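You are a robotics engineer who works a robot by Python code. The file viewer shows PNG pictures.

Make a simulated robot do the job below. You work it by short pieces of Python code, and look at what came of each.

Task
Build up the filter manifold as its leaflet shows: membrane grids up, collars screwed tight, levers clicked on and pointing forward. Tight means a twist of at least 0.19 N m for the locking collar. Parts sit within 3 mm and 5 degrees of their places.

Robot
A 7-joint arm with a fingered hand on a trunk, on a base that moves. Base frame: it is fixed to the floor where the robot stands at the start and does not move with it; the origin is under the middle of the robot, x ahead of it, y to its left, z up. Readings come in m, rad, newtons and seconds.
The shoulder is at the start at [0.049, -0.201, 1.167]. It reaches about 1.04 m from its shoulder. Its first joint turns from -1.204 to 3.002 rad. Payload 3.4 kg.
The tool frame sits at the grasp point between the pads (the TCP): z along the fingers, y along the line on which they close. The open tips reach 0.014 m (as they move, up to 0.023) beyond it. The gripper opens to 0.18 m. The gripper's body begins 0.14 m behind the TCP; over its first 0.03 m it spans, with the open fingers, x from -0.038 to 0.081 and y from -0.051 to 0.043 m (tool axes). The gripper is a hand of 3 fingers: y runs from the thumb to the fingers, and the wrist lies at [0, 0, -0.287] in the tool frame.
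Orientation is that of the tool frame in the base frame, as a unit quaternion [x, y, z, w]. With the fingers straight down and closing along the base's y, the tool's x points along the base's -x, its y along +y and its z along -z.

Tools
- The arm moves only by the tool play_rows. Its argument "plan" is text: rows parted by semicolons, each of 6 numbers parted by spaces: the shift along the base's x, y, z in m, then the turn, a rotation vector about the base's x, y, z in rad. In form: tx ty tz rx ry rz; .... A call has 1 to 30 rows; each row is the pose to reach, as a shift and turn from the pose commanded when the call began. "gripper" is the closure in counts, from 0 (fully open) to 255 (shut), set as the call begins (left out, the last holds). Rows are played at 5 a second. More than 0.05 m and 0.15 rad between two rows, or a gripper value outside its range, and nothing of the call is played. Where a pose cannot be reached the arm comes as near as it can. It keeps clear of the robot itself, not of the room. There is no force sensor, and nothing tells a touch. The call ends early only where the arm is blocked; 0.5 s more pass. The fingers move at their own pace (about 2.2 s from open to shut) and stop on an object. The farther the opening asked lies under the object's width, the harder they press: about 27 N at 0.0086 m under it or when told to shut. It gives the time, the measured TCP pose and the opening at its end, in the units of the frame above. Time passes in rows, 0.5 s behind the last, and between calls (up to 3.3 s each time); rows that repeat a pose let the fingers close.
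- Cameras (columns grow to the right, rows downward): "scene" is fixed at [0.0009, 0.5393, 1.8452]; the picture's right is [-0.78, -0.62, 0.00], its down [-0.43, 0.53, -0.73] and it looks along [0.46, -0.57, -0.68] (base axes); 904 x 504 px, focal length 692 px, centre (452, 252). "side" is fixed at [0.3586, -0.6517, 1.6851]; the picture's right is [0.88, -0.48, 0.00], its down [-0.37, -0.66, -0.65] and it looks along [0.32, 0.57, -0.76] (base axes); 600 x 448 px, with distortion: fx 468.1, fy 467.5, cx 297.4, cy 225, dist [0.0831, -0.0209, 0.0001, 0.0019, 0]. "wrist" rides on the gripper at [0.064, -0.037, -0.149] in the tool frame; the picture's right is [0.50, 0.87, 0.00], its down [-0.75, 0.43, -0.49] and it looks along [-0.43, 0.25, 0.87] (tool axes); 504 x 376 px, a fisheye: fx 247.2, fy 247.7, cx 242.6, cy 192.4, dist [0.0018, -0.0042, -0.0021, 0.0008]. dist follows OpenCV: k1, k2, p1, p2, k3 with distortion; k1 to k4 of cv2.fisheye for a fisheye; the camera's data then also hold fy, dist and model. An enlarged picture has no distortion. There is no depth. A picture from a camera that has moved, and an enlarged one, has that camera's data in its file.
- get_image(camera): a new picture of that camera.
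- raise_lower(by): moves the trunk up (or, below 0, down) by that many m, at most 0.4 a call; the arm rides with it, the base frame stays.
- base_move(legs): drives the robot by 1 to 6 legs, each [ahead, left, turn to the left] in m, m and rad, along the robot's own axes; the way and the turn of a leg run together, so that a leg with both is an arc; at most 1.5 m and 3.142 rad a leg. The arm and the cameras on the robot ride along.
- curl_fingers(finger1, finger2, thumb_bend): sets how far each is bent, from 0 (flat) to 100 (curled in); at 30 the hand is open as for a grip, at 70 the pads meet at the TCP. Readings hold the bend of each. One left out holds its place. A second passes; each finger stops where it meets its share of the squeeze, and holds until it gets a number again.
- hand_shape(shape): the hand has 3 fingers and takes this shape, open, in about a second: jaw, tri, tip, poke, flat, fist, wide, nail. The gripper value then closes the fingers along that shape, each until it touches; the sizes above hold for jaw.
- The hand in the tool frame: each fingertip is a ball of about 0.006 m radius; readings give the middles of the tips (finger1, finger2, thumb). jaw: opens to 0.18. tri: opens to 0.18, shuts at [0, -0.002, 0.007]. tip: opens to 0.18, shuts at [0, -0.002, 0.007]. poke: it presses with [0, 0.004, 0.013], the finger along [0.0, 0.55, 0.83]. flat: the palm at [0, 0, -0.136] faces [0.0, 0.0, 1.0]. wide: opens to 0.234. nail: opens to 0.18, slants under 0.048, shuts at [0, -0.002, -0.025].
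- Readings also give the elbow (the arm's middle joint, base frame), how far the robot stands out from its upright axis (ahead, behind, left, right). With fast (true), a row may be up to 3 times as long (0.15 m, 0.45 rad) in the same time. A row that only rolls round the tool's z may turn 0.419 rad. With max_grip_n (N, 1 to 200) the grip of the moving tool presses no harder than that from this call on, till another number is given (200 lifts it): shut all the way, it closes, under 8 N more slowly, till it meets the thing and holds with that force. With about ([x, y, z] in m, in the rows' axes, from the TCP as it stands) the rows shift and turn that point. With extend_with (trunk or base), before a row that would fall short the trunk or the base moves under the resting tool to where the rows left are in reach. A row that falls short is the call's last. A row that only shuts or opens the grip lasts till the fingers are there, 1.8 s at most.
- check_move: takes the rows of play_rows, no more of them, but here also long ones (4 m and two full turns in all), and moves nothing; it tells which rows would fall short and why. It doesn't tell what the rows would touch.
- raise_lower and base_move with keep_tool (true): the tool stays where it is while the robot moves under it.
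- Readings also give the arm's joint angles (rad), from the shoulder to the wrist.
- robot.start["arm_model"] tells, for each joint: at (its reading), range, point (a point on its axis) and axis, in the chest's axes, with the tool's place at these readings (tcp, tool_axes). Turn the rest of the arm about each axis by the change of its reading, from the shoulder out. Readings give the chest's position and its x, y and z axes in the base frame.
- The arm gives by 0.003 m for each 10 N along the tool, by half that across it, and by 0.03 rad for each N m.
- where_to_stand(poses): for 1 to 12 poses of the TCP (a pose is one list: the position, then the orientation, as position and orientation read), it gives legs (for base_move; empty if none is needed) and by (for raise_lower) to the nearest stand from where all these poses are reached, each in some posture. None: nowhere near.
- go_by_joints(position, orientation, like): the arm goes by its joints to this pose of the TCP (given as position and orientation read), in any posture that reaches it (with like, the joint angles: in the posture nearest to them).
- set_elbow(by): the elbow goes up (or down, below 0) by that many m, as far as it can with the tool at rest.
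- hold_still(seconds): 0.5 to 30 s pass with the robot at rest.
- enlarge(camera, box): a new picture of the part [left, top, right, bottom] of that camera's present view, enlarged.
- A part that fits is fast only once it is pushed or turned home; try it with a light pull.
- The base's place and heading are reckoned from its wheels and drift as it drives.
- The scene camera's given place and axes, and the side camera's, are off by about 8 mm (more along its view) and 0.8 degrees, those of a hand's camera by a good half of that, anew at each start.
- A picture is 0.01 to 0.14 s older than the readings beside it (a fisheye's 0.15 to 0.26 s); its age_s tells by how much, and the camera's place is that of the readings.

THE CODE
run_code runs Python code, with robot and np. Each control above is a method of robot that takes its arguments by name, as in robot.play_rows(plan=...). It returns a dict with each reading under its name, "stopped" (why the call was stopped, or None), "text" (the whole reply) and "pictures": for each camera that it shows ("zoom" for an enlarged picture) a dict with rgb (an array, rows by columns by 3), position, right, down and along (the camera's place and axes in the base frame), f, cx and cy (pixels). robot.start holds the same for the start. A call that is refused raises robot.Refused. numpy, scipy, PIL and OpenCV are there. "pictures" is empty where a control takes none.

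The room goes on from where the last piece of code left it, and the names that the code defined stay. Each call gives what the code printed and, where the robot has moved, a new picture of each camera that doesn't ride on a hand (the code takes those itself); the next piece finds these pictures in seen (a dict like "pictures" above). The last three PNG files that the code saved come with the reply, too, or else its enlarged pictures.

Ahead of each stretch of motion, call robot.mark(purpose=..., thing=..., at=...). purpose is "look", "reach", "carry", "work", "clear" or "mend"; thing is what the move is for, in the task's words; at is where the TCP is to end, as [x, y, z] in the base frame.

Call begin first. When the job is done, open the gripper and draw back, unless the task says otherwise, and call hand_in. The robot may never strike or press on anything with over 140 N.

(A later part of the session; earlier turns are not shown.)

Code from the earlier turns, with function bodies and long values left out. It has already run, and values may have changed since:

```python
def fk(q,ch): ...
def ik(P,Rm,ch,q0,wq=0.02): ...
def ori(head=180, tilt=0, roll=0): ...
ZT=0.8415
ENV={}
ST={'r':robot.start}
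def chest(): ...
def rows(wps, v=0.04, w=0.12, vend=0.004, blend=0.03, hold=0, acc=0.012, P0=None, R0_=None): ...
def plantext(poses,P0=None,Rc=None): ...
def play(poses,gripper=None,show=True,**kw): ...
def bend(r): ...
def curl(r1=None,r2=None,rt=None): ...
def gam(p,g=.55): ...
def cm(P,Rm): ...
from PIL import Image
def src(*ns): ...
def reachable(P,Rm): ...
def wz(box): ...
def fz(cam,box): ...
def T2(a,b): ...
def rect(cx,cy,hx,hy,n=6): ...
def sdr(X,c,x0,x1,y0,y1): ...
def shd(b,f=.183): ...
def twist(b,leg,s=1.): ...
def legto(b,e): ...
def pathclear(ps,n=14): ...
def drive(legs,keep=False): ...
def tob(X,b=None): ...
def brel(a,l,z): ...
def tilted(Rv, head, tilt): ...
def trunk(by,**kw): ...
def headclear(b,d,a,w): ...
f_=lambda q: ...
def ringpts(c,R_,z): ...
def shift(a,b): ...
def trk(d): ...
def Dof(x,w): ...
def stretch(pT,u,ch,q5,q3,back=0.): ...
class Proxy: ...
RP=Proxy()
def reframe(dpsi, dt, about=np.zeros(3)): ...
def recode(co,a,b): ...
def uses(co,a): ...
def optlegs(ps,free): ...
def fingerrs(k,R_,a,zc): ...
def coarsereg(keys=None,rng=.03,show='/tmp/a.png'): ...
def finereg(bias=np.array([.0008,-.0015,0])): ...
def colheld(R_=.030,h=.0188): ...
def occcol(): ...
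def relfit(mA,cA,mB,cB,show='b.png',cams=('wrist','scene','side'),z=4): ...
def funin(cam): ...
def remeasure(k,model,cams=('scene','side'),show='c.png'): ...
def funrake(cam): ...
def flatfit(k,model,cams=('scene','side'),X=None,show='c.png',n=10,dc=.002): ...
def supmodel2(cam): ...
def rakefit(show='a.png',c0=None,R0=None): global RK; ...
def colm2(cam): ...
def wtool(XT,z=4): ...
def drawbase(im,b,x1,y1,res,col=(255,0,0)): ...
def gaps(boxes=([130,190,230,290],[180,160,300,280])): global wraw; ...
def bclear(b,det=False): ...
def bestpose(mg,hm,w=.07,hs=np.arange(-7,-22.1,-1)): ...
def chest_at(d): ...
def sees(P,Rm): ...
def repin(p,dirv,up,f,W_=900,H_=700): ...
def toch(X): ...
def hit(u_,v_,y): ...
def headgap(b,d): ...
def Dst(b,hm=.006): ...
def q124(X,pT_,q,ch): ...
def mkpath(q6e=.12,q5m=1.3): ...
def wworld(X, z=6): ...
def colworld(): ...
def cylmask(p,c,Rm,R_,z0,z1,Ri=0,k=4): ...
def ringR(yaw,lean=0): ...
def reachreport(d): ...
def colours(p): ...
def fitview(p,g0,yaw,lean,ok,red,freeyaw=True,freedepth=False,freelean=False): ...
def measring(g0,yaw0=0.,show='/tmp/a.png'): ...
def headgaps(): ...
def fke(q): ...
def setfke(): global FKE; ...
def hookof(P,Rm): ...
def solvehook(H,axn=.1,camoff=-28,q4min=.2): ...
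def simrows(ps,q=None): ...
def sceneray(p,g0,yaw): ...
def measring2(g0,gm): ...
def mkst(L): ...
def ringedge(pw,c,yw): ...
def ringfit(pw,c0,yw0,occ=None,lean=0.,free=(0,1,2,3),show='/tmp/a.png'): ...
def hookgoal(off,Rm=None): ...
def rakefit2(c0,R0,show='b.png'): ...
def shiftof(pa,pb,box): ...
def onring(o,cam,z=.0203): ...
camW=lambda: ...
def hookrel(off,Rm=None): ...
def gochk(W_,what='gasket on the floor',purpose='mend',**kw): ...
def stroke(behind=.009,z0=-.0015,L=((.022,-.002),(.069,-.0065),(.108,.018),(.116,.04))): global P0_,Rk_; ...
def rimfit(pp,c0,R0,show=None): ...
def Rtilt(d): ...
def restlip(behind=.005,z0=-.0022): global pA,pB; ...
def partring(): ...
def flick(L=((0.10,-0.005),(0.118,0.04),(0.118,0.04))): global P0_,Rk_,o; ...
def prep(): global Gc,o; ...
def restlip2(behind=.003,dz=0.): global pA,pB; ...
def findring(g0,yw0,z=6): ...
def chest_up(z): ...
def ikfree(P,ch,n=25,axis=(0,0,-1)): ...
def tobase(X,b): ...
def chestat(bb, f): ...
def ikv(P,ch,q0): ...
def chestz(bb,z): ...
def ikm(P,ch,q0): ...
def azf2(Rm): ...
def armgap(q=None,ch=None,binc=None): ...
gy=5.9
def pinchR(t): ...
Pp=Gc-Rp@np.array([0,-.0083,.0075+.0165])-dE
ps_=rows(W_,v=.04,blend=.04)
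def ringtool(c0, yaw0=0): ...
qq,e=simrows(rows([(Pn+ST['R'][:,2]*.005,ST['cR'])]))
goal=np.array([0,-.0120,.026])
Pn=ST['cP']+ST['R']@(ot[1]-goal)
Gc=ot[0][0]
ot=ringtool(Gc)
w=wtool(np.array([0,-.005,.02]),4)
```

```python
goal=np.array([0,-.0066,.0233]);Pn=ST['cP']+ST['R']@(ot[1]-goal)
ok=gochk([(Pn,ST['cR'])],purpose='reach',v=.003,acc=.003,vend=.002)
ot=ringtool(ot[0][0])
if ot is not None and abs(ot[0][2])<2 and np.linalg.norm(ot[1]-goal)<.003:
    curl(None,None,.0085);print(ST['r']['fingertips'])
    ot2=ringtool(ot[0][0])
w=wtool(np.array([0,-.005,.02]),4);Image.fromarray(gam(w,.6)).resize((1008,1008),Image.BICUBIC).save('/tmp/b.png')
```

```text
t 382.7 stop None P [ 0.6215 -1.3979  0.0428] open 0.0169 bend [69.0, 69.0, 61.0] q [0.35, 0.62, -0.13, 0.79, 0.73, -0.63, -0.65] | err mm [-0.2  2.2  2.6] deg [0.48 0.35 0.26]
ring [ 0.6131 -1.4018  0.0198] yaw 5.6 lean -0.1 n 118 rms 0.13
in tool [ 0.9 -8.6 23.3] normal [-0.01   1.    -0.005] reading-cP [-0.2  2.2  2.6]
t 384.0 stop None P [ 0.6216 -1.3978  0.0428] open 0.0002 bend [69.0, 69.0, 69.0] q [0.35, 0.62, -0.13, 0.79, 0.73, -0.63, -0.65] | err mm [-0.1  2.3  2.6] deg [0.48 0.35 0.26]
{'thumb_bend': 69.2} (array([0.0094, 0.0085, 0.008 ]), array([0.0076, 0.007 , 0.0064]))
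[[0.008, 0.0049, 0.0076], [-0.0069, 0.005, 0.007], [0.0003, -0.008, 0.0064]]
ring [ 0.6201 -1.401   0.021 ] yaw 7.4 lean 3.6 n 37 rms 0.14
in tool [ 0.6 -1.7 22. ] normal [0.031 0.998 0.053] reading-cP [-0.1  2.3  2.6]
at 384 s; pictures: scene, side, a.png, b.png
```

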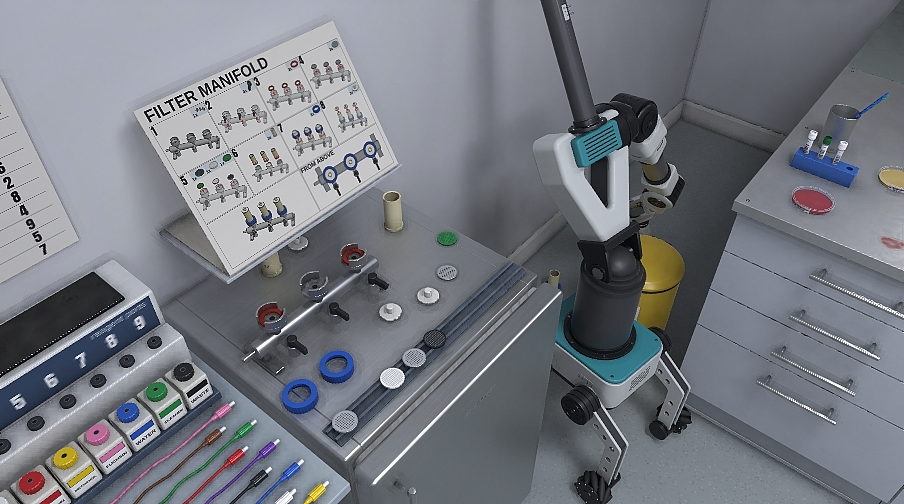

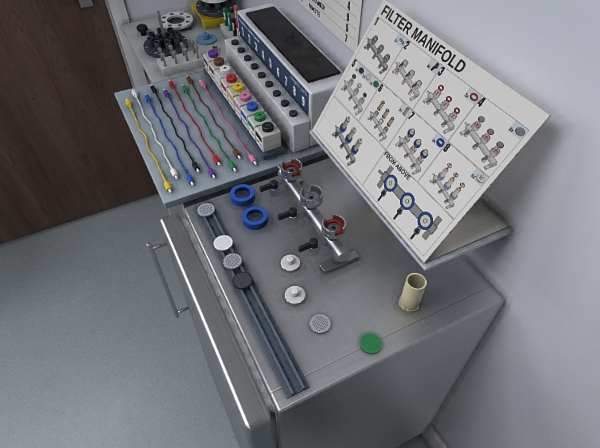

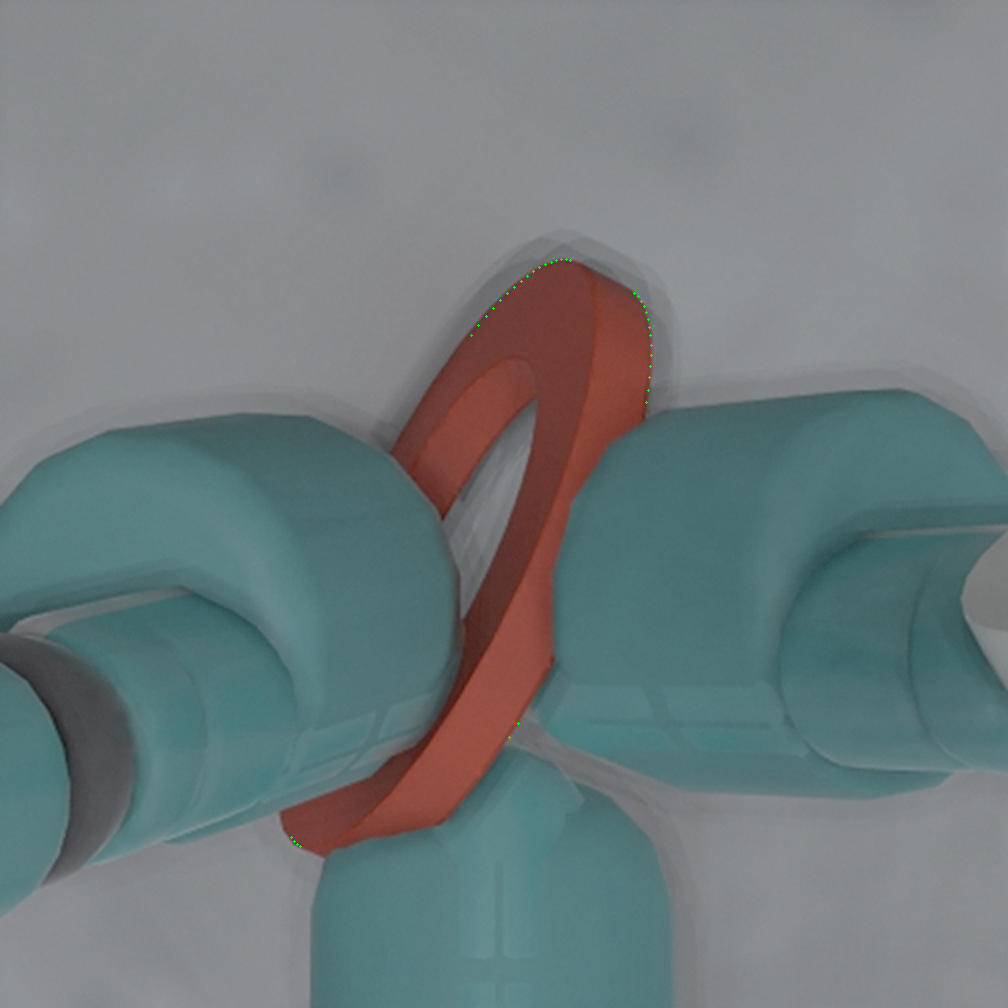

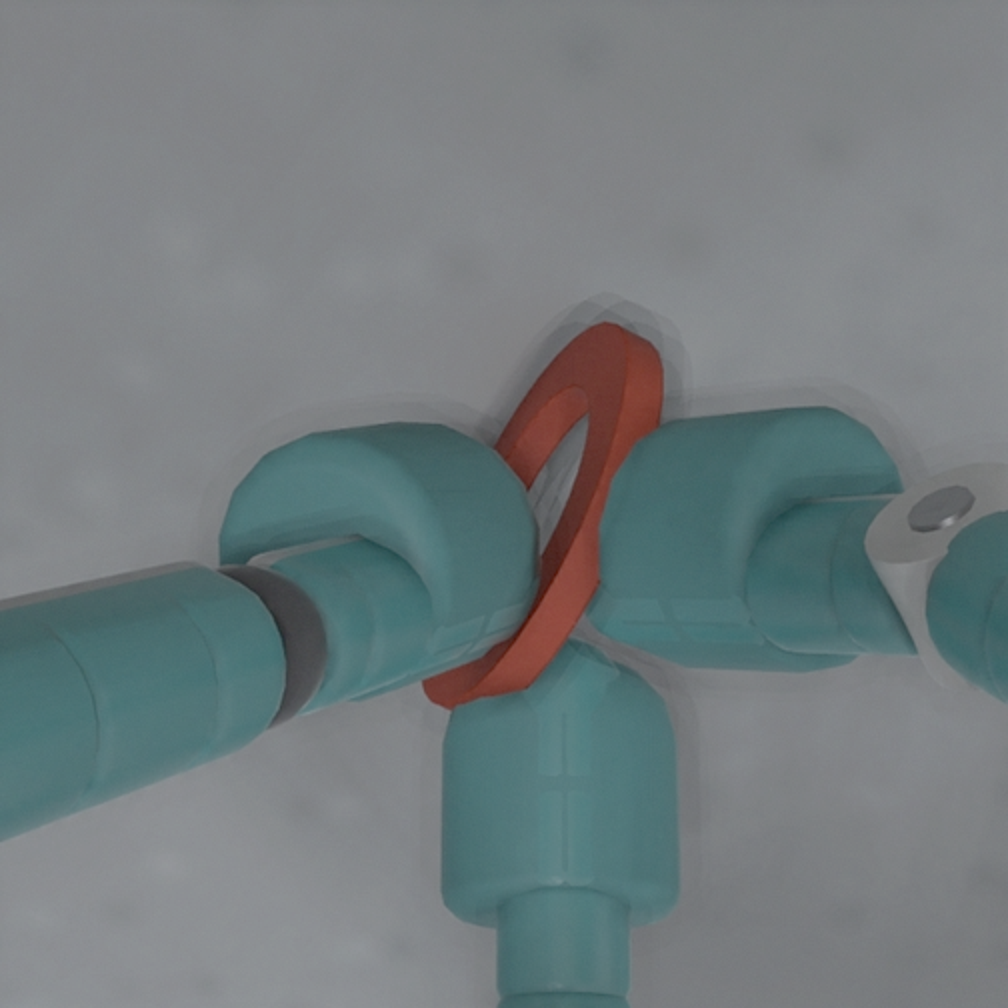

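```python
XTr=np.array([0,-.002,.02]);pR0=wtool(XTr,6)
def ringwatch(show='/tmp/a.png'):
    p=wtool(XTr,6);a,b_=gam(pR0,.55),gam(p,.55);r0_,r1_=colours(pR0)[0],colours(p)[0]
    Image.fromarray(np.hstack([b_,np.dstack([r0_*255,r1_*255,r1_*255]).astype(np.uint8)])).resize((1100,550),Image.BICUBIC).save(show)
    cen=lambda m:np.array([(m*np.arange(m.shape[1])).sum(),(m.T*np.arange(m.shape[0])).sum()])/max(m.sum(),1)
    print('ring area',int(r0_.sum()),int(r1_.sum()),'shift px',(cen(r1_)-cen(r0_)).round(1),ST['r']['opening']);return p
ok=gochk([(ST['cP']-ST['cR'][:,2]*.03,ST['cR'])],what='gasket',purpose='carry',v=.01,acc=.005,vend=.004)
_=ringwatch()
```

```text
t 385.5 stop None P [ 0.6215 -1.3928  0.0732] open 0.0001 bend [69.0, 69.0, 68.0] q [0.21, 0.65, -0.06, 1.02, 0.66, -0.71, -0.53] | err mm [0.3 2.1 3.4] deg [0.4  0.27 0.27]
ring area 17996 16897 shift px [-10.1  -6.9] 0.0001
at 386 s; pictures: scene, side, a.png
```

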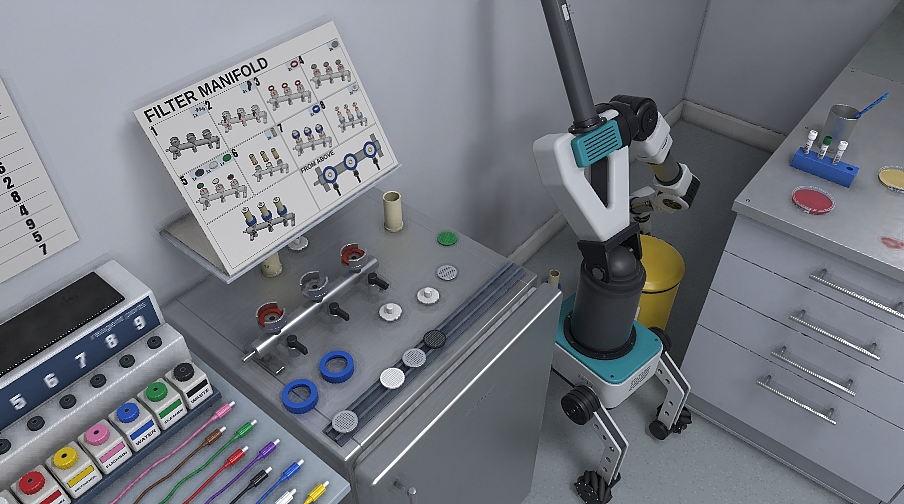

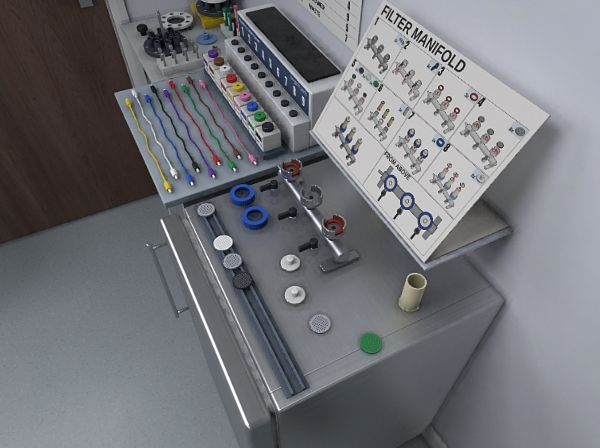

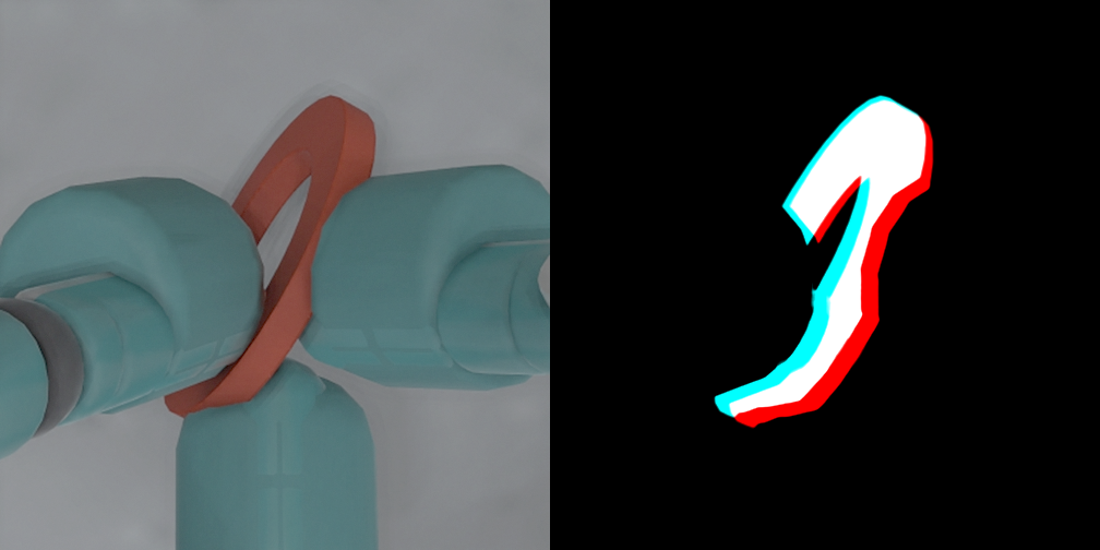

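```python
pR0=wtool(XTr,6)
ok=gochk([(ST['cP']+[.02,0,.05],ST['cR']),(np.array([.70,-1.40,.20]),ST['cR'])],what='gasket',purpose='carry',v=.03,acc=.01)
print(armgap(),ST['r']['fingertips']);_=ringwatch()
```

```text
t 387.9 stop None P [ 0.7002 -1.3973  0.204 ] open 0.0001 bend [69.0, 69.0, 68.0] q [0.08, 0.77, 0.08, 1.49, 0.64, -1.07, -0.34] | err mm [0.2 2.7 4. ] deg [0.48 0.35 0.26]
bin 0.155 bench 0.119 elbow [ 0.42 -1.16  0.65] [[0.0069, 0.0029, 0.0076], [-0.0069, 0.0027, 0.0067], [-0.0001, -0.0105, 0.0074]]
ring area 16883 16565 shift px [0.3 0.8] 0.0001
at 388 s; pictures: scene, side, a.png
```

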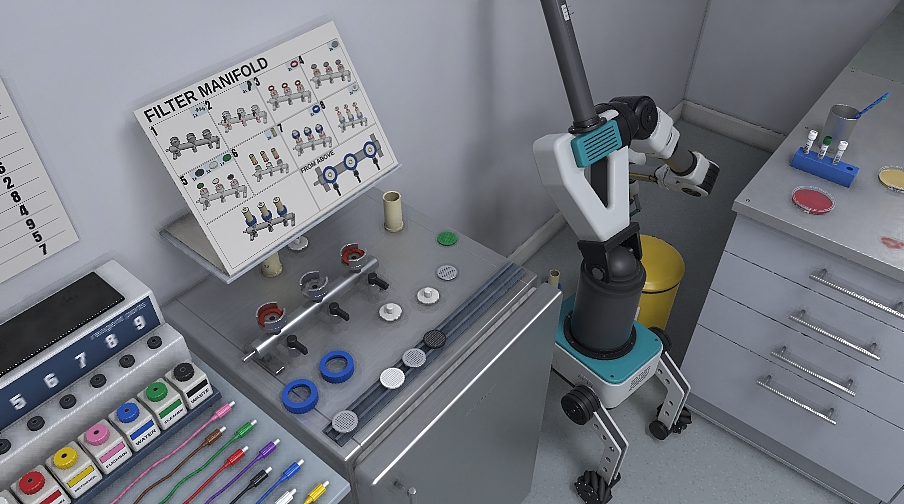

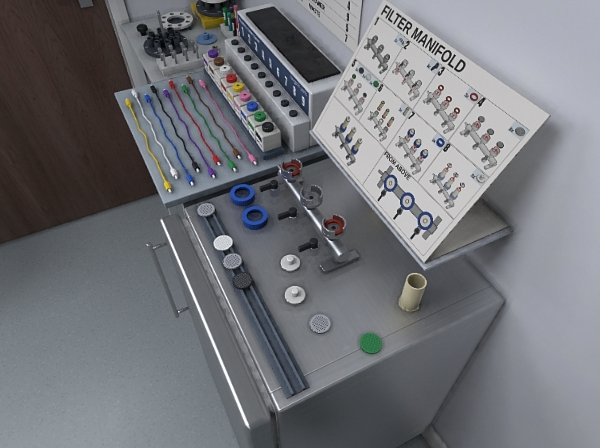

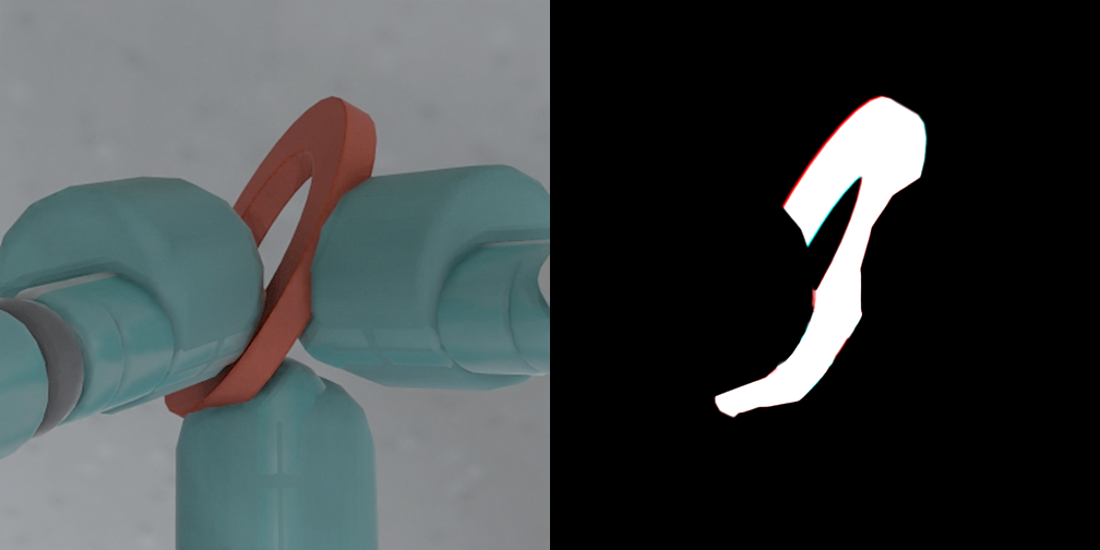

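```python
b=np.array(ST['r']['robot x, y, heading']);print(b)
wp=[b,np.array([.43,-.612,np.radians(-9)]),np.array([.33,-.615,np.radians(-8)]),np.array([.28,-.607,np.radians(-8)])]
for c_ in pathclear(wp): print(c_.round(3))
wp2=optlegs([b,np.array([.425,-.615,np.radians(-9)]),np.array([.285,-.607,np.radians(-8)])],[1,2])
print([w.round(3) for w in wp2]);
for c_ in pathclear(wp2): print(c_.round(3))
print([bclear(w,True) for w in wp2])
setfke();q=np.array(ST['r']['joint angles'])
for H in ([.82,-1.22,.45],[.82,-1.2,.6],[.83,-1.12,.62]):
    H=np.array(H);Rm=ST['cR'];ps_=rows([(H,Rm)]);qq,e=simrows(ps_);print(H,qq.round(2),round(e,3),armgap(qq),RP.check_move(plan=plantext(ps_))['text'][:60].split('\n')[0])
    for w in wp2[1:]:
        ch=chestat(w,1);print('    ride',armgap(qq,ch),end=' ');q2,e=ik(H-FKE[0],FKE[1].T@Rm,ch,qq,.03);print('| keep',armgap(q2,ch),q2.round(2))
```

```text
[ 0.4305 -0.6895 -0.189 ]
[0.02  0.02  0.021 0.021 0.022 0.024 0.026 0.029 0.032 0.035 0.039 0.043 0.047 0.041]
[0.041 0.042 0.04  0.036 0.031 0.027 0.024 0.021 0.018 0.017 0.016 0.016 0.016 0.015]
[0.015 0.016 0.016 0.017 0.017 0.018 0.018 0.019 0.019 0.02  0.02  0.021 0.021 0.022]
[array([ 0.43 , -0.69 , -0.189]), array([ 0.5  , -0.612, -0.157]), array([ 0.285, -0.598, -0.14 ])]
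[0.02  0.026 0.032 0.038 0.044 0.05  0.055 0.061 0.067 0.066 0.06  0.053 0.046 0.039]
[0.039 0.038 0.037 0.036 0.036 0.035 0.034 0.032 0.029 0.028 0.029 0.029 0.029 0.028]
[{'cab': 0.126, 'bench': 0.039, 'plinth': 0.022, 'hand': 0.136, 'binw': 0.025, 'bin': 0.049, 'pedal': 0.02, 'wall': 0.246}, {'cab': 0.039, 'bench': 0.128, 'plinth': 0.1, 'hand': 0.221, 'binw': 0.137, 'bin': 0.14, 'pedal': 0.111, 'wall': 0.183}, {'cab': 0.028, 'bench': 0.07, 'plinth': 0.098, 'hand': 0.083, 'binw': 0.084, 'bin': 0.154, 'pedal': 0.031, 'wall': 0.402}]
[ 0.82 -1.22  0.45] [ 0.2   0.85  0.07  2.32  0.67 -1.84  0.17] 0.0 bin 0.222 bench 0.153 elbow [ 0.46 -1.19  0.67] every row is in reach
    ride bin 0.235 bench 0.238 elbow [ 0.54 -1.11  0.66] | keep bin 0.222 bench 0.160 elbow [ 0.47 -1.08  0.67] [-0.08  0.74  0.49  2.27  0.7  -1.76 -0.12]
    ride bin 0.117 bench 0.032 elbow [ 0.34 -1.1   0.66] | keep bin 0.222 bench 0.116 elbow [ 0.46 -1.12  0.67] [ 0.69  0.86 -0.12  1.79  0.71 -1.78 -0.03]
[ 0.82 -1.2   0.6 ] [ 0.31  1.15  0.27  2.51  1.19 -2.01  0.45] 0.056 bin 0.323 bench 0.190 elbow [ 0.49 -1.26  0.76] every row is in reach
    ride bin 0.333 bench 0.277 elbow [ 0.58 -1.19  0.76] | keep bin 0.310 bench 0.174 elbow [ 0.48 -1.14  0.74] [-0.14  0.95  0.84  2.49  1.12 -2.01  0.09]
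    ride bin 0.256 bench 0.072 elbow [ 0.38 -1.17  0.76] | keep bin 0.320 bench 0.121 elbow [ 0.48 -1.16  0.75] [ 0.88  1.08 -0.16  1.99  1.03 -2.    0.16]
[ 0.83 -1.12  0.62] [ 0.94  1.24 -0.34  2.51  1.41 -2.01  0.74] 0.367 bin 0.348 bench 0.247 elbow [ 0.58 -1.28  0.8 ] would fall short: row 12, 13, 14, 15, 16, 17 (row 12: joint 
    ride bin 0.385 bench 0.326 elbow [ 0.66 -1.2   0.8 ] | keep bin 0.346 bench 0.218 elbow [ 0.52 -1.18  0.78] [-0.07  1.14  0.76  2.51  1.36 -2.01  0.36]
    ride bin 0.286 bench 0.117 elbow [ 0.46 -1.19  0.8 ] | keep bin 0.331 bench 0.125 elbow [ 0.5  -1.18  0.79] [ 1.11  1.15 -0.46  2.14  1.19 -1.98  0.44]
at 388 s; pictures: scene, side
```

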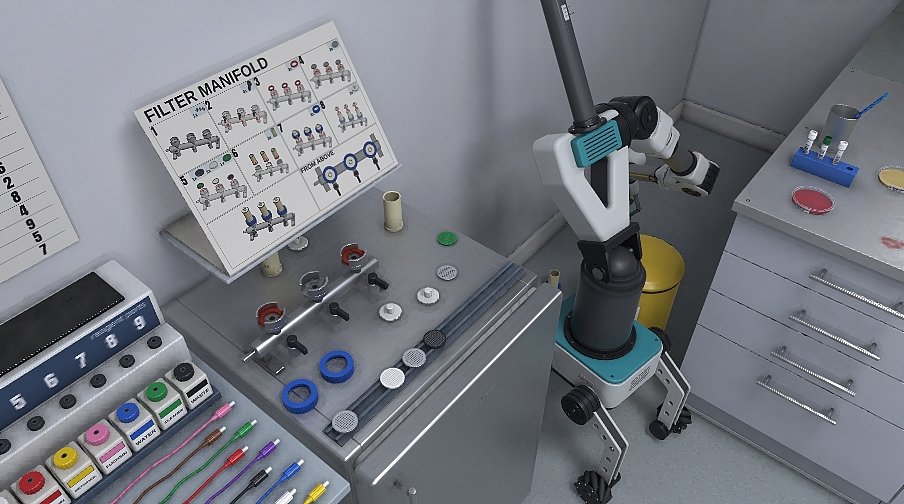

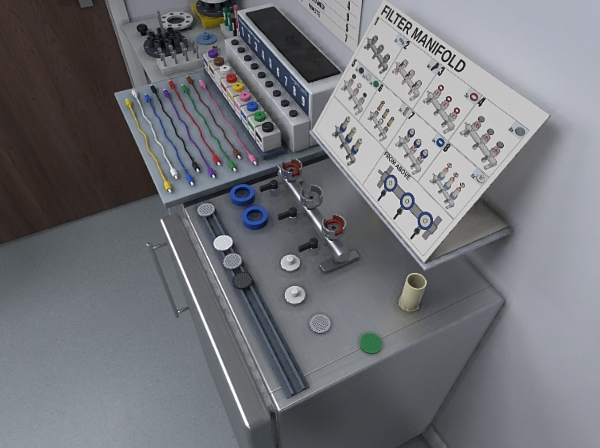

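```python
best=None
for x1 in (.40,.415,.43):
  for y1 in (-.612,-.606,-.60,-.594):
    for h1 in (-11,-10,-9,-8):
      for y2 in (-.602,-.596,-.59):
        for h2 in (-10,-9,-8):
            w=[b,np.array([x1,y1,np.radians(h1)]),np.array([.285,y2,np.radians(h2)])];c1,c2=pathclear(w,8);sc=min(c1[2:].min()+.002,c2.min())+.05*c1[1:3].sum()
            if c1.min()>=.0195 and (best is None or sc>best[0]): best=(sc,w,c1,c2)
wp2=best[1];print([w.round(3) for w in wp2],best[2],best[3])
ok=gochk([(np.array([.80,-1.29,.40]),ST['cR'])],what='gasket',purpose='carry',v=.04,acc=.012)
print(armgap())
RP.mark(purpose='carry',thing='gasket',at=[float(x) for x in ST['cP']+[0,0,.08]])
_=trunk(.08);print(armgap(),headgaps());_=ringwatch()
```

```text
[array([ 0.43 , -0.69 , -0.189]), array([ 0.43 , -0.606, -0.14 ]), array([ 0.285, -0.602, -0.14 ])] [0.02   0.0214 0.0237 0.028  0.0342 0.0418 0.045  0.0315] [0.0315 0.0316 0.0316 0.0289 0.0271 0.027  0.027  0.0269]
t 390.5 stop None P [ 0.8002 -1.2884  0.404 ] open 0.0 bend [69.0, 69.0, 68.0] q [0.09, 0.87, 0.18, 2.14, 0.68, -1.64, 0.01] | err mm [0.2 1.6 4. ] deg [0.4  0.27 0.27]
bin 0.215 bench 0.129 elbow [ 0.43 -1.19  0.68]
t 392.2 stop None P [ 0.8001 -1.2894  0.4843] open 0.0 bend [69.0, 69.0, 68.0] q [0.08, 0.97, -0.0, 2.04, 0.74, -1.59, 0.09]
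out [0.522, 0.288, 0.271, 0.607] elbow [0.4272, -1.2139, 0.7775] [-0.111, 0.432] chest [ 0.107 -0.002  1.004] pitch 20.35 shoulder [ 0.516 -0.906  0.998]
bin 0.253 bench 0.125 elbow [ 0.43 -1.21  0.78] (np.float64(0.0111), np.float64(0.0481))
ring area 16883 16414 shift px [1.2 1. ] 0.0
at 392 s; pictures: scene, side, a.png
```

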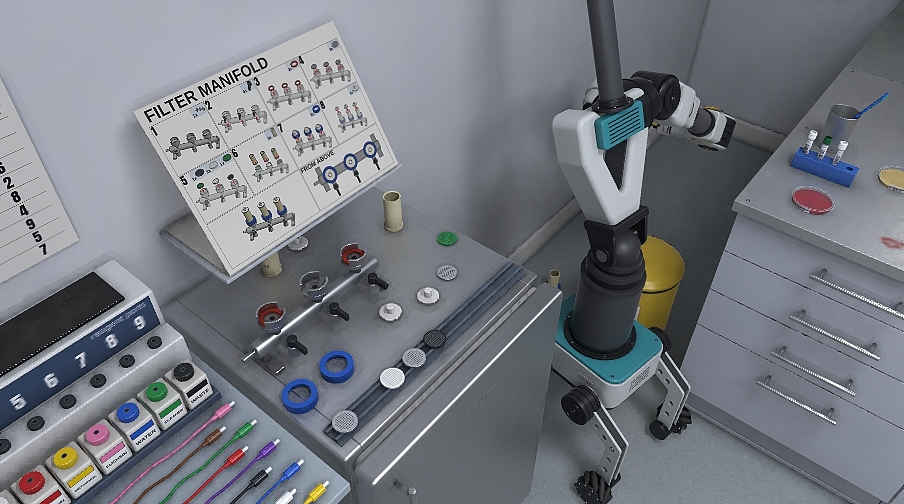

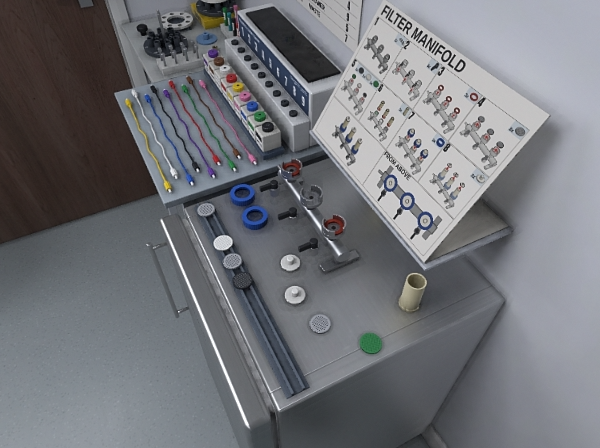

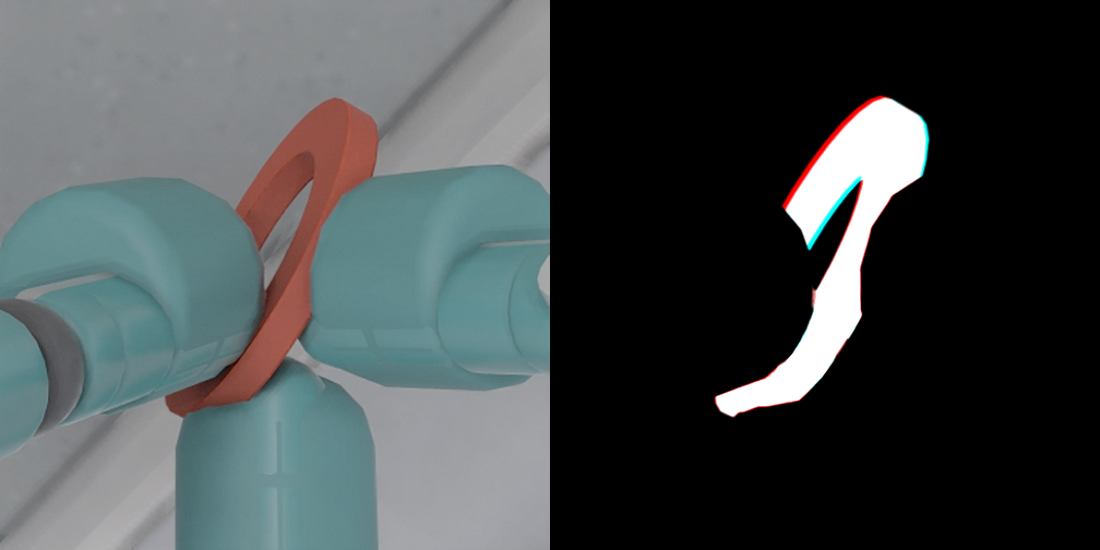

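```python
RP.mark(purpose='carry',thing='gasket',at=[float(x) for x in ST['cP']])
b=np.array(ST['r']['robot x, y, heading'])
r=drive([legto(b,np.array([.428,-.607,-.143]))],keep=True)
b=np.array(r['robot x, y, heading']);print(bclear(b,True),armgap(),pathclear([b,wp2[2]],8)[0].round(3));_=ringwatch()
```

```text
t 394.6 stop None P [ 0.8011 -1.2896  0.4835] open 0.0 bend [69.0, 69.0, 68.0] q [0.01, 1.03, 0.16, 1.83, 0.85, -1.48, -0.09]
[0.4261, -0.6039, -0.136] [0.51, 0.29, 0.258, 0.665] [0.4384, -1.1448, 0.8035] [-0.11, 0.432] [0.5338, -0.6254, 1.0044]
{'cab': 0.029, 'bench': 0.088, 'plinth': 0.096, 'hand': 0.157, 'binw': 0.109, 'bin': 0.139, 'pedal': 0.06, 'wall': 0.261} bin 0.254 bench 0.138 elbow [ 0.44 -1.14  0.8 ] [0.029 0.029 0.03  0.03  0.028 0.028 0.027 0.027]
ring area 16883 16384 shift px [1.3 0.9] 0.0
at 395 s; pictures: scene, side, a.png
```

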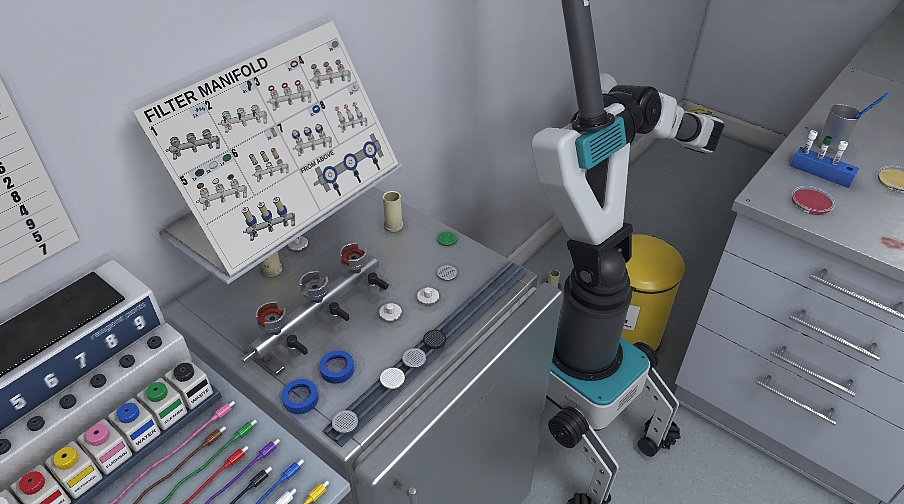

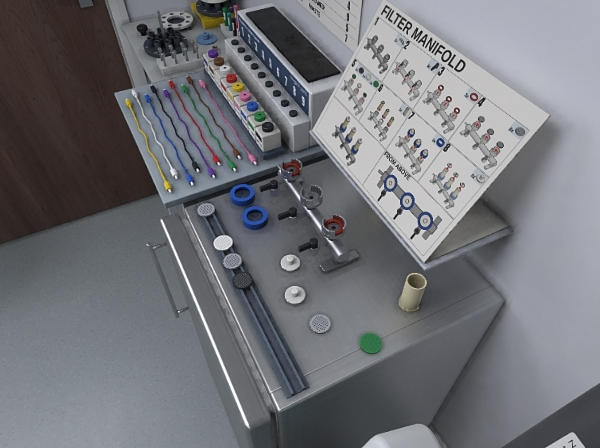

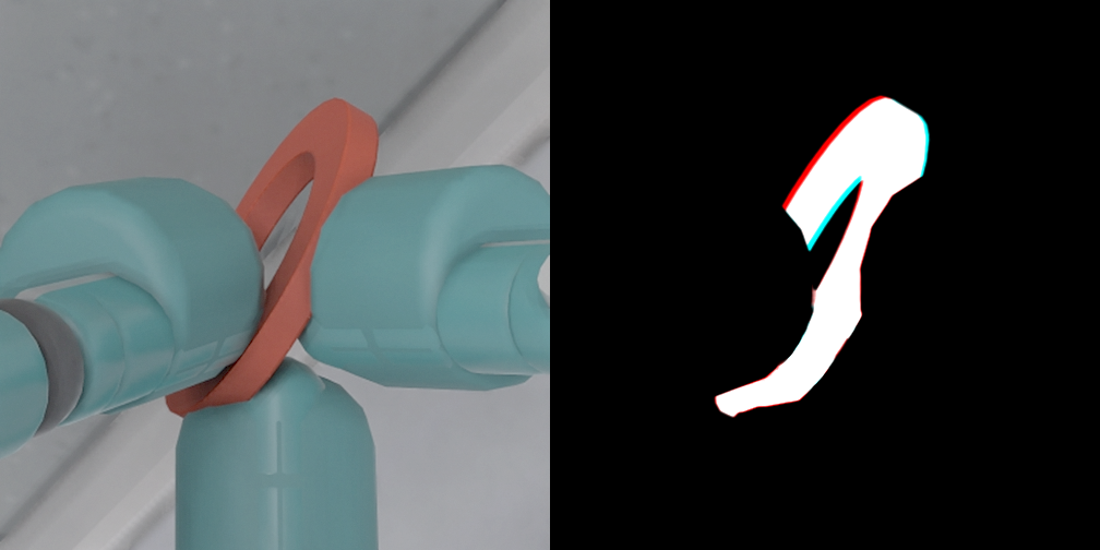

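```python
r=drive([legto(b,np.array([.285,-.601,-.138]))],keep=True)
b=np.array(r['robot x, y, heading']);print(bclear(b,True),armgap());_=ringwatch()
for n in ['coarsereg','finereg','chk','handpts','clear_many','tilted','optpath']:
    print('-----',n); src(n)
print(type(ENV),list(ENV.keys()) if hasattr(ENV,'keys') else len(ENV))
```

```text
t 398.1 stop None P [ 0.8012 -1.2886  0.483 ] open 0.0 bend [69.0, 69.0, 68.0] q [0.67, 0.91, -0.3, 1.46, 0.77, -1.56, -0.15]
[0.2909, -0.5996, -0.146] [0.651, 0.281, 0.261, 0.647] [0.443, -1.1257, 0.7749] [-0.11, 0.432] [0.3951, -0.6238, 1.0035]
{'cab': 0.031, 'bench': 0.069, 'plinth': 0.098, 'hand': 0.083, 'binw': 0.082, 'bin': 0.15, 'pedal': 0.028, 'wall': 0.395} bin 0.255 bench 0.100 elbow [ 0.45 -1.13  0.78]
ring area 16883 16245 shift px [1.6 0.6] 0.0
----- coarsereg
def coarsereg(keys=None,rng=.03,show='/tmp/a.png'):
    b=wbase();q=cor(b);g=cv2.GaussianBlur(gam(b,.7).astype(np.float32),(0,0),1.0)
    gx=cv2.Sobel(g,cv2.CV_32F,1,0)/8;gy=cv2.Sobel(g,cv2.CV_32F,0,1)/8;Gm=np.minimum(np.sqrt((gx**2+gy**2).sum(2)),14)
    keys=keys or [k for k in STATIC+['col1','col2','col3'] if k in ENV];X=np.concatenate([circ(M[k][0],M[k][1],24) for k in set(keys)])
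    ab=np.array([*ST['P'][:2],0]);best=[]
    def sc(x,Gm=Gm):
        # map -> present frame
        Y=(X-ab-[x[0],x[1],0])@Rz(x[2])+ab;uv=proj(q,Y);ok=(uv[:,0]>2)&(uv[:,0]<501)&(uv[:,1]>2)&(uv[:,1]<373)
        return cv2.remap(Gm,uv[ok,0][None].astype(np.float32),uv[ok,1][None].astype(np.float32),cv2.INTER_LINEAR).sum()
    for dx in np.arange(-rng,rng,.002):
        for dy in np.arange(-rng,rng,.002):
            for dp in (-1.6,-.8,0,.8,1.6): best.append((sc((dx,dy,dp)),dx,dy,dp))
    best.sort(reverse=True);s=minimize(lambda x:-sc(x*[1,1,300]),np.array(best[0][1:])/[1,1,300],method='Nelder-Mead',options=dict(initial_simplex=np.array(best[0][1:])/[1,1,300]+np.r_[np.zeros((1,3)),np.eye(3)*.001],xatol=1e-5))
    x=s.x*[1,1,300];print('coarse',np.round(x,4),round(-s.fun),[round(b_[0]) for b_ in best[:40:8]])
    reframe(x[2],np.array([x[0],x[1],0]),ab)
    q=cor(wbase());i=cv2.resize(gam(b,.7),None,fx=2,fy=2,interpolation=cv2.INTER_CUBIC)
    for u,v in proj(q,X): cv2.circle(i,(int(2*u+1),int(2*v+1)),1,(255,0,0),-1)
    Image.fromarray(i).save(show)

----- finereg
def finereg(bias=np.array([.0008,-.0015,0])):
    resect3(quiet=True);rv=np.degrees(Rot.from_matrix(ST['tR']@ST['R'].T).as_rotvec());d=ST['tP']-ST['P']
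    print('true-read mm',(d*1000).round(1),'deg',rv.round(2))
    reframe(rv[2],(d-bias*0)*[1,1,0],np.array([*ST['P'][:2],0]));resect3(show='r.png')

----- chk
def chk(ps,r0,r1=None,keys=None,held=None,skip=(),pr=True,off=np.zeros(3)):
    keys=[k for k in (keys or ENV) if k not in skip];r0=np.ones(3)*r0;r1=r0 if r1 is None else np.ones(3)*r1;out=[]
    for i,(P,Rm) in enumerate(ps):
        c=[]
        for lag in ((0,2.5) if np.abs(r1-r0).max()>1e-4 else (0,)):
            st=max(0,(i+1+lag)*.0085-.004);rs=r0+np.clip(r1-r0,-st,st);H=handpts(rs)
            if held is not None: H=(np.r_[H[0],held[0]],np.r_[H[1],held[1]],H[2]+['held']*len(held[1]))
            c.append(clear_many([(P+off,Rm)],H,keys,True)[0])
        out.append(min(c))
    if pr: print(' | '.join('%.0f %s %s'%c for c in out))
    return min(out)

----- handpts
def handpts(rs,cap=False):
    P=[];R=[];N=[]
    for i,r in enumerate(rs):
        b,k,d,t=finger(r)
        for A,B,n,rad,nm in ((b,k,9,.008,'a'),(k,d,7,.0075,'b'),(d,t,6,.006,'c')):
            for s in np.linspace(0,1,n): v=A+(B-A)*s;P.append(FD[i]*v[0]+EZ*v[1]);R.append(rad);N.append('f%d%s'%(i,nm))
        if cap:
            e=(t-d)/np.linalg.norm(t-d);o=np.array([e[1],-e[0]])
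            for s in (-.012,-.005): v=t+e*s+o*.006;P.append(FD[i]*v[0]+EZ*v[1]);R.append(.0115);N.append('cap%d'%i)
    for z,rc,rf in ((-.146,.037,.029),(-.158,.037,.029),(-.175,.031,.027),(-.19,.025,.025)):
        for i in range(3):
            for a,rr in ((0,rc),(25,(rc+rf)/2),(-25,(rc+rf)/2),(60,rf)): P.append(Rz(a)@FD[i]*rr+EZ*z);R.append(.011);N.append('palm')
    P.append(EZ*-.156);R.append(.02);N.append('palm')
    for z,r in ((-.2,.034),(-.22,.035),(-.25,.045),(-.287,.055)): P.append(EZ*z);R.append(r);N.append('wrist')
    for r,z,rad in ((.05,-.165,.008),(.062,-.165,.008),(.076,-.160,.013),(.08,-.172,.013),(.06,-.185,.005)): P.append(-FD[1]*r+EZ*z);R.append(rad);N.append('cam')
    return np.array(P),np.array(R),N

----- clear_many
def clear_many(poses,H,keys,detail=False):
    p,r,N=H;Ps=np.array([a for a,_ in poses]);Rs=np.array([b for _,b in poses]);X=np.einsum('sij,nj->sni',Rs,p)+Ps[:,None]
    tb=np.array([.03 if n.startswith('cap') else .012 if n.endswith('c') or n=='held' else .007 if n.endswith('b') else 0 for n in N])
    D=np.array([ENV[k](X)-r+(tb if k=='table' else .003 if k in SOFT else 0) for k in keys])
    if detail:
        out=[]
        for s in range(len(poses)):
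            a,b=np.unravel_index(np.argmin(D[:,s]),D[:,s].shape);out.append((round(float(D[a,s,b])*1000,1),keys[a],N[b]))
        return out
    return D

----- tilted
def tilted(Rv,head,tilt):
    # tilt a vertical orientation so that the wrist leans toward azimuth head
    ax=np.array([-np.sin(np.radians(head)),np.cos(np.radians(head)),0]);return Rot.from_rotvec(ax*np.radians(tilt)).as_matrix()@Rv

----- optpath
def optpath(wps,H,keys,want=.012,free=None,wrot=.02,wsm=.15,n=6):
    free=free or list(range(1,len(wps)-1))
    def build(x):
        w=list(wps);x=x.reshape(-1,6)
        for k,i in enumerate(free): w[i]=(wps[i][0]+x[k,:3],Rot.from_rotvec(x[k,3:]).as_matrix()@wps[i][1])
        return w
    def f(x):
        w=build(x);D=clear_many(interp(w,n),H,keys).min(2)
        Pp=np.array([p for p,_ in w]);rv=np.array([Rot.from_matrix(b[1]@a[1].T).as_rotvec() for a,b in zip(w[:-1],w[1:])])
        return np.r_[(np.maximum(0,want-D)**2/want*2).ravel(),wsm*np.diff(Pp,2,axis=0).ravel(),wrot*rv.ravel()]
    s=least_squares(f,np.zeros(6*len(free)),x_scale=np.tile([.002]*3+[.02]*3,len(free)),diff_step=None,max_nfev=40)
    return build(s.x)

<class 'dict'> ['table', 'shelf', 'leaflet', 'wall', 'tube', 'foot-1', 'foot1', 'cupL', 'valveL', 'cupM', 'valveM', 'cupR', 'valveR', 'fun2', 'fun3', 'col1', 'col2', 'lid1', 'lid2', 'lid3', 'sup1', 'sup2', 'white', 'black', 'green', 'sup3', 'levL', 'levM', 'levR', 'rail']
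at 398 s; pictures: scene, side, a.png
```

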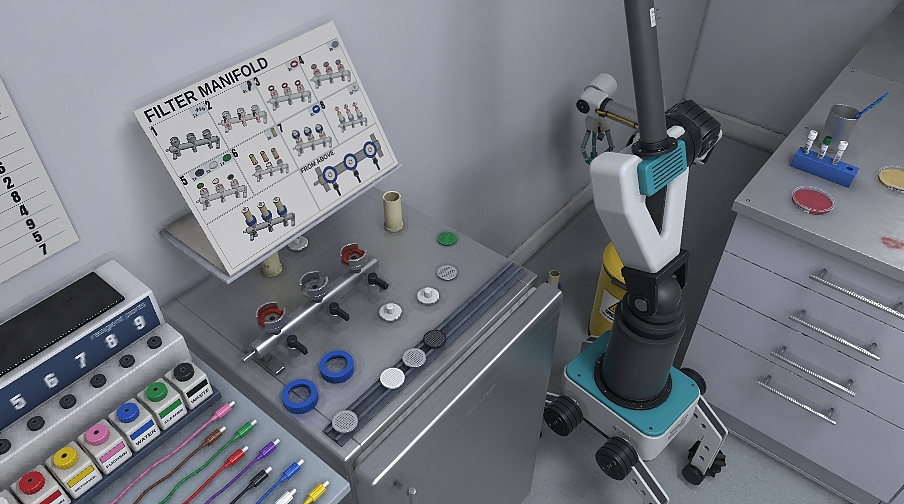

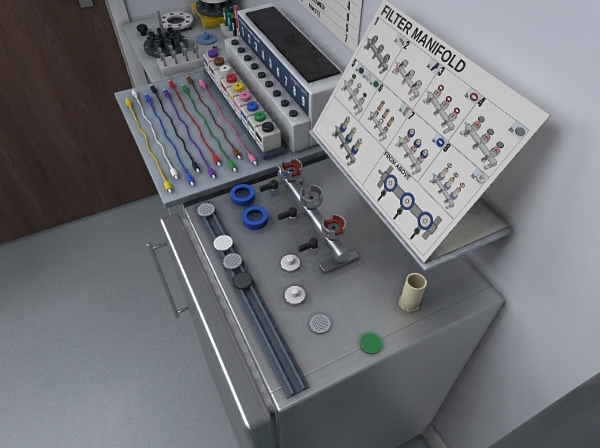

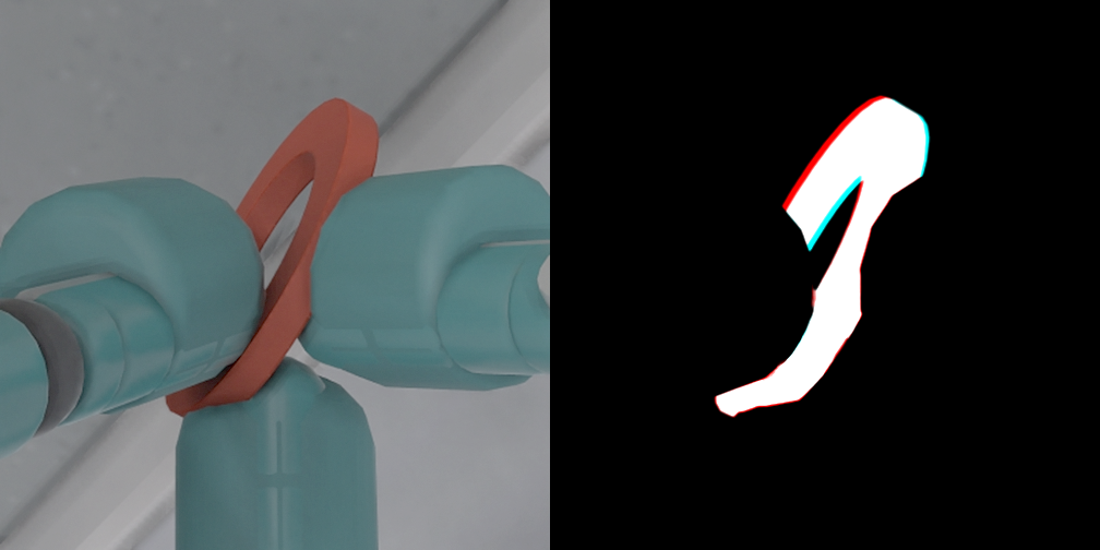

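```python
setfke();q=np.array(ST['r']['joint angles']);Rnow=ST['cR'].copy()
def armroom(qq):
    P_,R_,J=fk(qq,chest());X=np.vstack([a+(c-a)*np.linspace(0,1,8)[:,None] for a,c in ((J[2],J[3]),(J[3],J[4]),(J[4],J[5]),(J[5],J[6]),(J[6],P_-R_[:,2]*.1))])
    wall=(.975+.0257*X[:,1]-X[:,0]).min()-.06
    cab=np.sqrt(np.maximum(.41-X[:,0],0)**2+np.maximum(-.385-X[:,1],0)**2+np.maximum(X[:,2]-.865,0)**2).min()-.055
    lf=min(ENV['leaflet'](X).min(),ENV['shelf'](X).min())-.06
    return 'wall %.2f cab %.2f leaf %.2f '%(wall,cab,lf)+armgap(qq)
for h,t in ((240,38),(255,38),(225,38),(240,45)):
    Rl=ori(h,t,0);Tl=np.array([.692,-.25,ZT+.004]);Pl=Tl-Rl@np.array([0,-.003,.043])+np.array([np.cos(np.radians(h)),np.sin(np.radians(h)),0])*-.021
    W_=[(np.array([.83,-1.08,.80]),ori(175,35,0)),(np.array([.84,-.72,.98]),ori(205,45,0)),(Pl+[0,-.06,.11],ori(h-10,42,0)),(Pl+[0,0,.07],Rl)]
    ps_=rows(W_,v=.045,blend=.08);r=RP.check_move(plan=plantext(ps_[:30]));print(h,t,Pl.round(3),len(ps_),r['text'][:100].split('\n')[0])
    qq=q.copy()
    for k in range(0,len(ps_),5):
        qq,e=simrows(ps_[k:k+5],qq)
        if h==240 and t==38 or k+5>=len(ps_): print('   ',qq.round(2),round(e,3),armroom(qq))
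    qq,e=simrows([(Pl,Rl)],qq);print('    end',qq.round(2),round(e,3),armroom(qq))
```

```text
240 38 [ 0.69  -0.253  0.89 ] 33 would fall short: row 12, 13, 14, 15, 16, 17, 18, 19, 20, 21, 22, 23, 24, 25, 26, 27, 28, 29, 30 (ro
    [ 0.45  0.95  0.04  1.98  0.88 -1.68  0.12] 0.0 wall 0.10 cab 0.48 leaf 0.65 bin 0.320 bench 0.080 elbow [ 0.39 -1.14  0.78]
    [ 0.58  0.9   0.19  2.44  1.   -1.85  0.5 ] 0.0 wall 0.11 cab 0.47 leaf 0.64 bin 0.345 bench 0.094 elbow [ 0.42 -1.13  0.77]
    [ 1.24  0.78 -0.26  2.51  1.28 -2.01  0.8 ] 0.302 wall 0.09 cab 0.47 leaf 0.50 bin 0.415 bench 0.133 elbow [ 0.58 -1.11  0.84]
    [ 1.7   0.44 -0.65  2.51  1.35 -2.01  1.1 ] 0.31 wall 0.12 cab 0.32 leaf 0.31 bin 0.521 bench 0.134 elbow [ 0.71 -1.01  0.94]
    [ 1.88 -0.01 -0.93  2.44  1.24 -1.97  1.35] 0.168 wall 0.12 cab 0.18 leaf 0.14 bin 0.566 bench 0.134 elbow [ 0.77 -0.84  1.  ]
    [ 1.97 -0.37 -1.1   2.08  1.14 -1.77  1.2 ] 0.0 wall 0.14 cab 0.14 leaf 0.08 bin 0.578 bench 0.134 elbow [ 0.75 -0.7   1.03]
    [ 1.95 -0.4  -1.14  1.99  1.15 -1.69  1.09] 0.0 wall 0.15 cab 0.12 leaf 0.07 bin 0.578 bench 0.134 elbow [ 0.75 -0.69  1.02]
    end [ 1.85 -0.36 -1.3   2.06  1.03 -1.61  1.13] 0.0 wall 0.14 cab 0.05 leaf 0.07 bin 0.571 bench 0.134 elbow [ 0.75 -0.71  0.98]
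255 38 [ 0.691 -0.253  0.89 ] 33 would fall short: row 12, 13, 14, 15, 16, 17, 18, 19, 20, 21, 22, 23, 24, 25, 26, 27, 28, 29, 30 (ro
    [ 1.83 -0.38 -1.07  1.98  1.2  -1.65  0.75] 0.0 wall 0.14 cab 0.12 leaf 0.05 bin 0.569 bench 0.134 elbow [ 0.75 -0.7   0.98]
    end [ 1.72 -0.32 -1.22  2.05  1.09 -1.57  0.77] 0.0 wall 0.14 cab 0.05 leaf 0.05 bin 0.556 bench 0.134 elbow [ 0.75 -0.72  0.94]
225 38 [ 0.69  -0.252  0.89 ] 33 would fall short: row 12, 13, 14, 15, 16, 17, 18, 19, 20, 21, 22, 23, 24, 25, 26, 27, 28, 29, 30 (ro
    [ 2.2  -0.4  -1.23  1.97  1.24 -1.62  1.44] 0.0 wall 0.16 cab 0.12 leaf 0.08 bin 0.578 bench 0.134 elbow [ 0.73 -0.69  1.1 ]
    end [ 2.12 -0.39 -1.39  2.04  1.12 -1.55  1.52] 0.0 wall 0.16 cab 0.05 leaf 0.08 bin 0.578 bench 0.134 elbow [ 0.74 -0.69  1.07]
240 45 [ 0.688 -0.256  0.886] 33 would fall short: row 12, 13, 14, 15, 16, 17, 18, 19, 20, 21, 22, 23, 24, 25, 26, 27, 28, 29, 30 (ro
    [ 1.9  -0.35 -1.2   2.12  1.01 -1.63  1.14] 0.0 wall 0.14 cab 0.11 leaf 0.07 bin 0.575 bench 0.134 elbow [ 0.76 -0.71  1.  ]
    end [ 1.81 -0.3  -1.38  2.17  0.87 -1.55  1.18] 0.0 wall 0.14 cab 0.04 leaf 0.08 bin 0.565 bench 0.134 elbow [ 0.76 -0.72  0.96]
at 398 s; pictures: scene, side
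```

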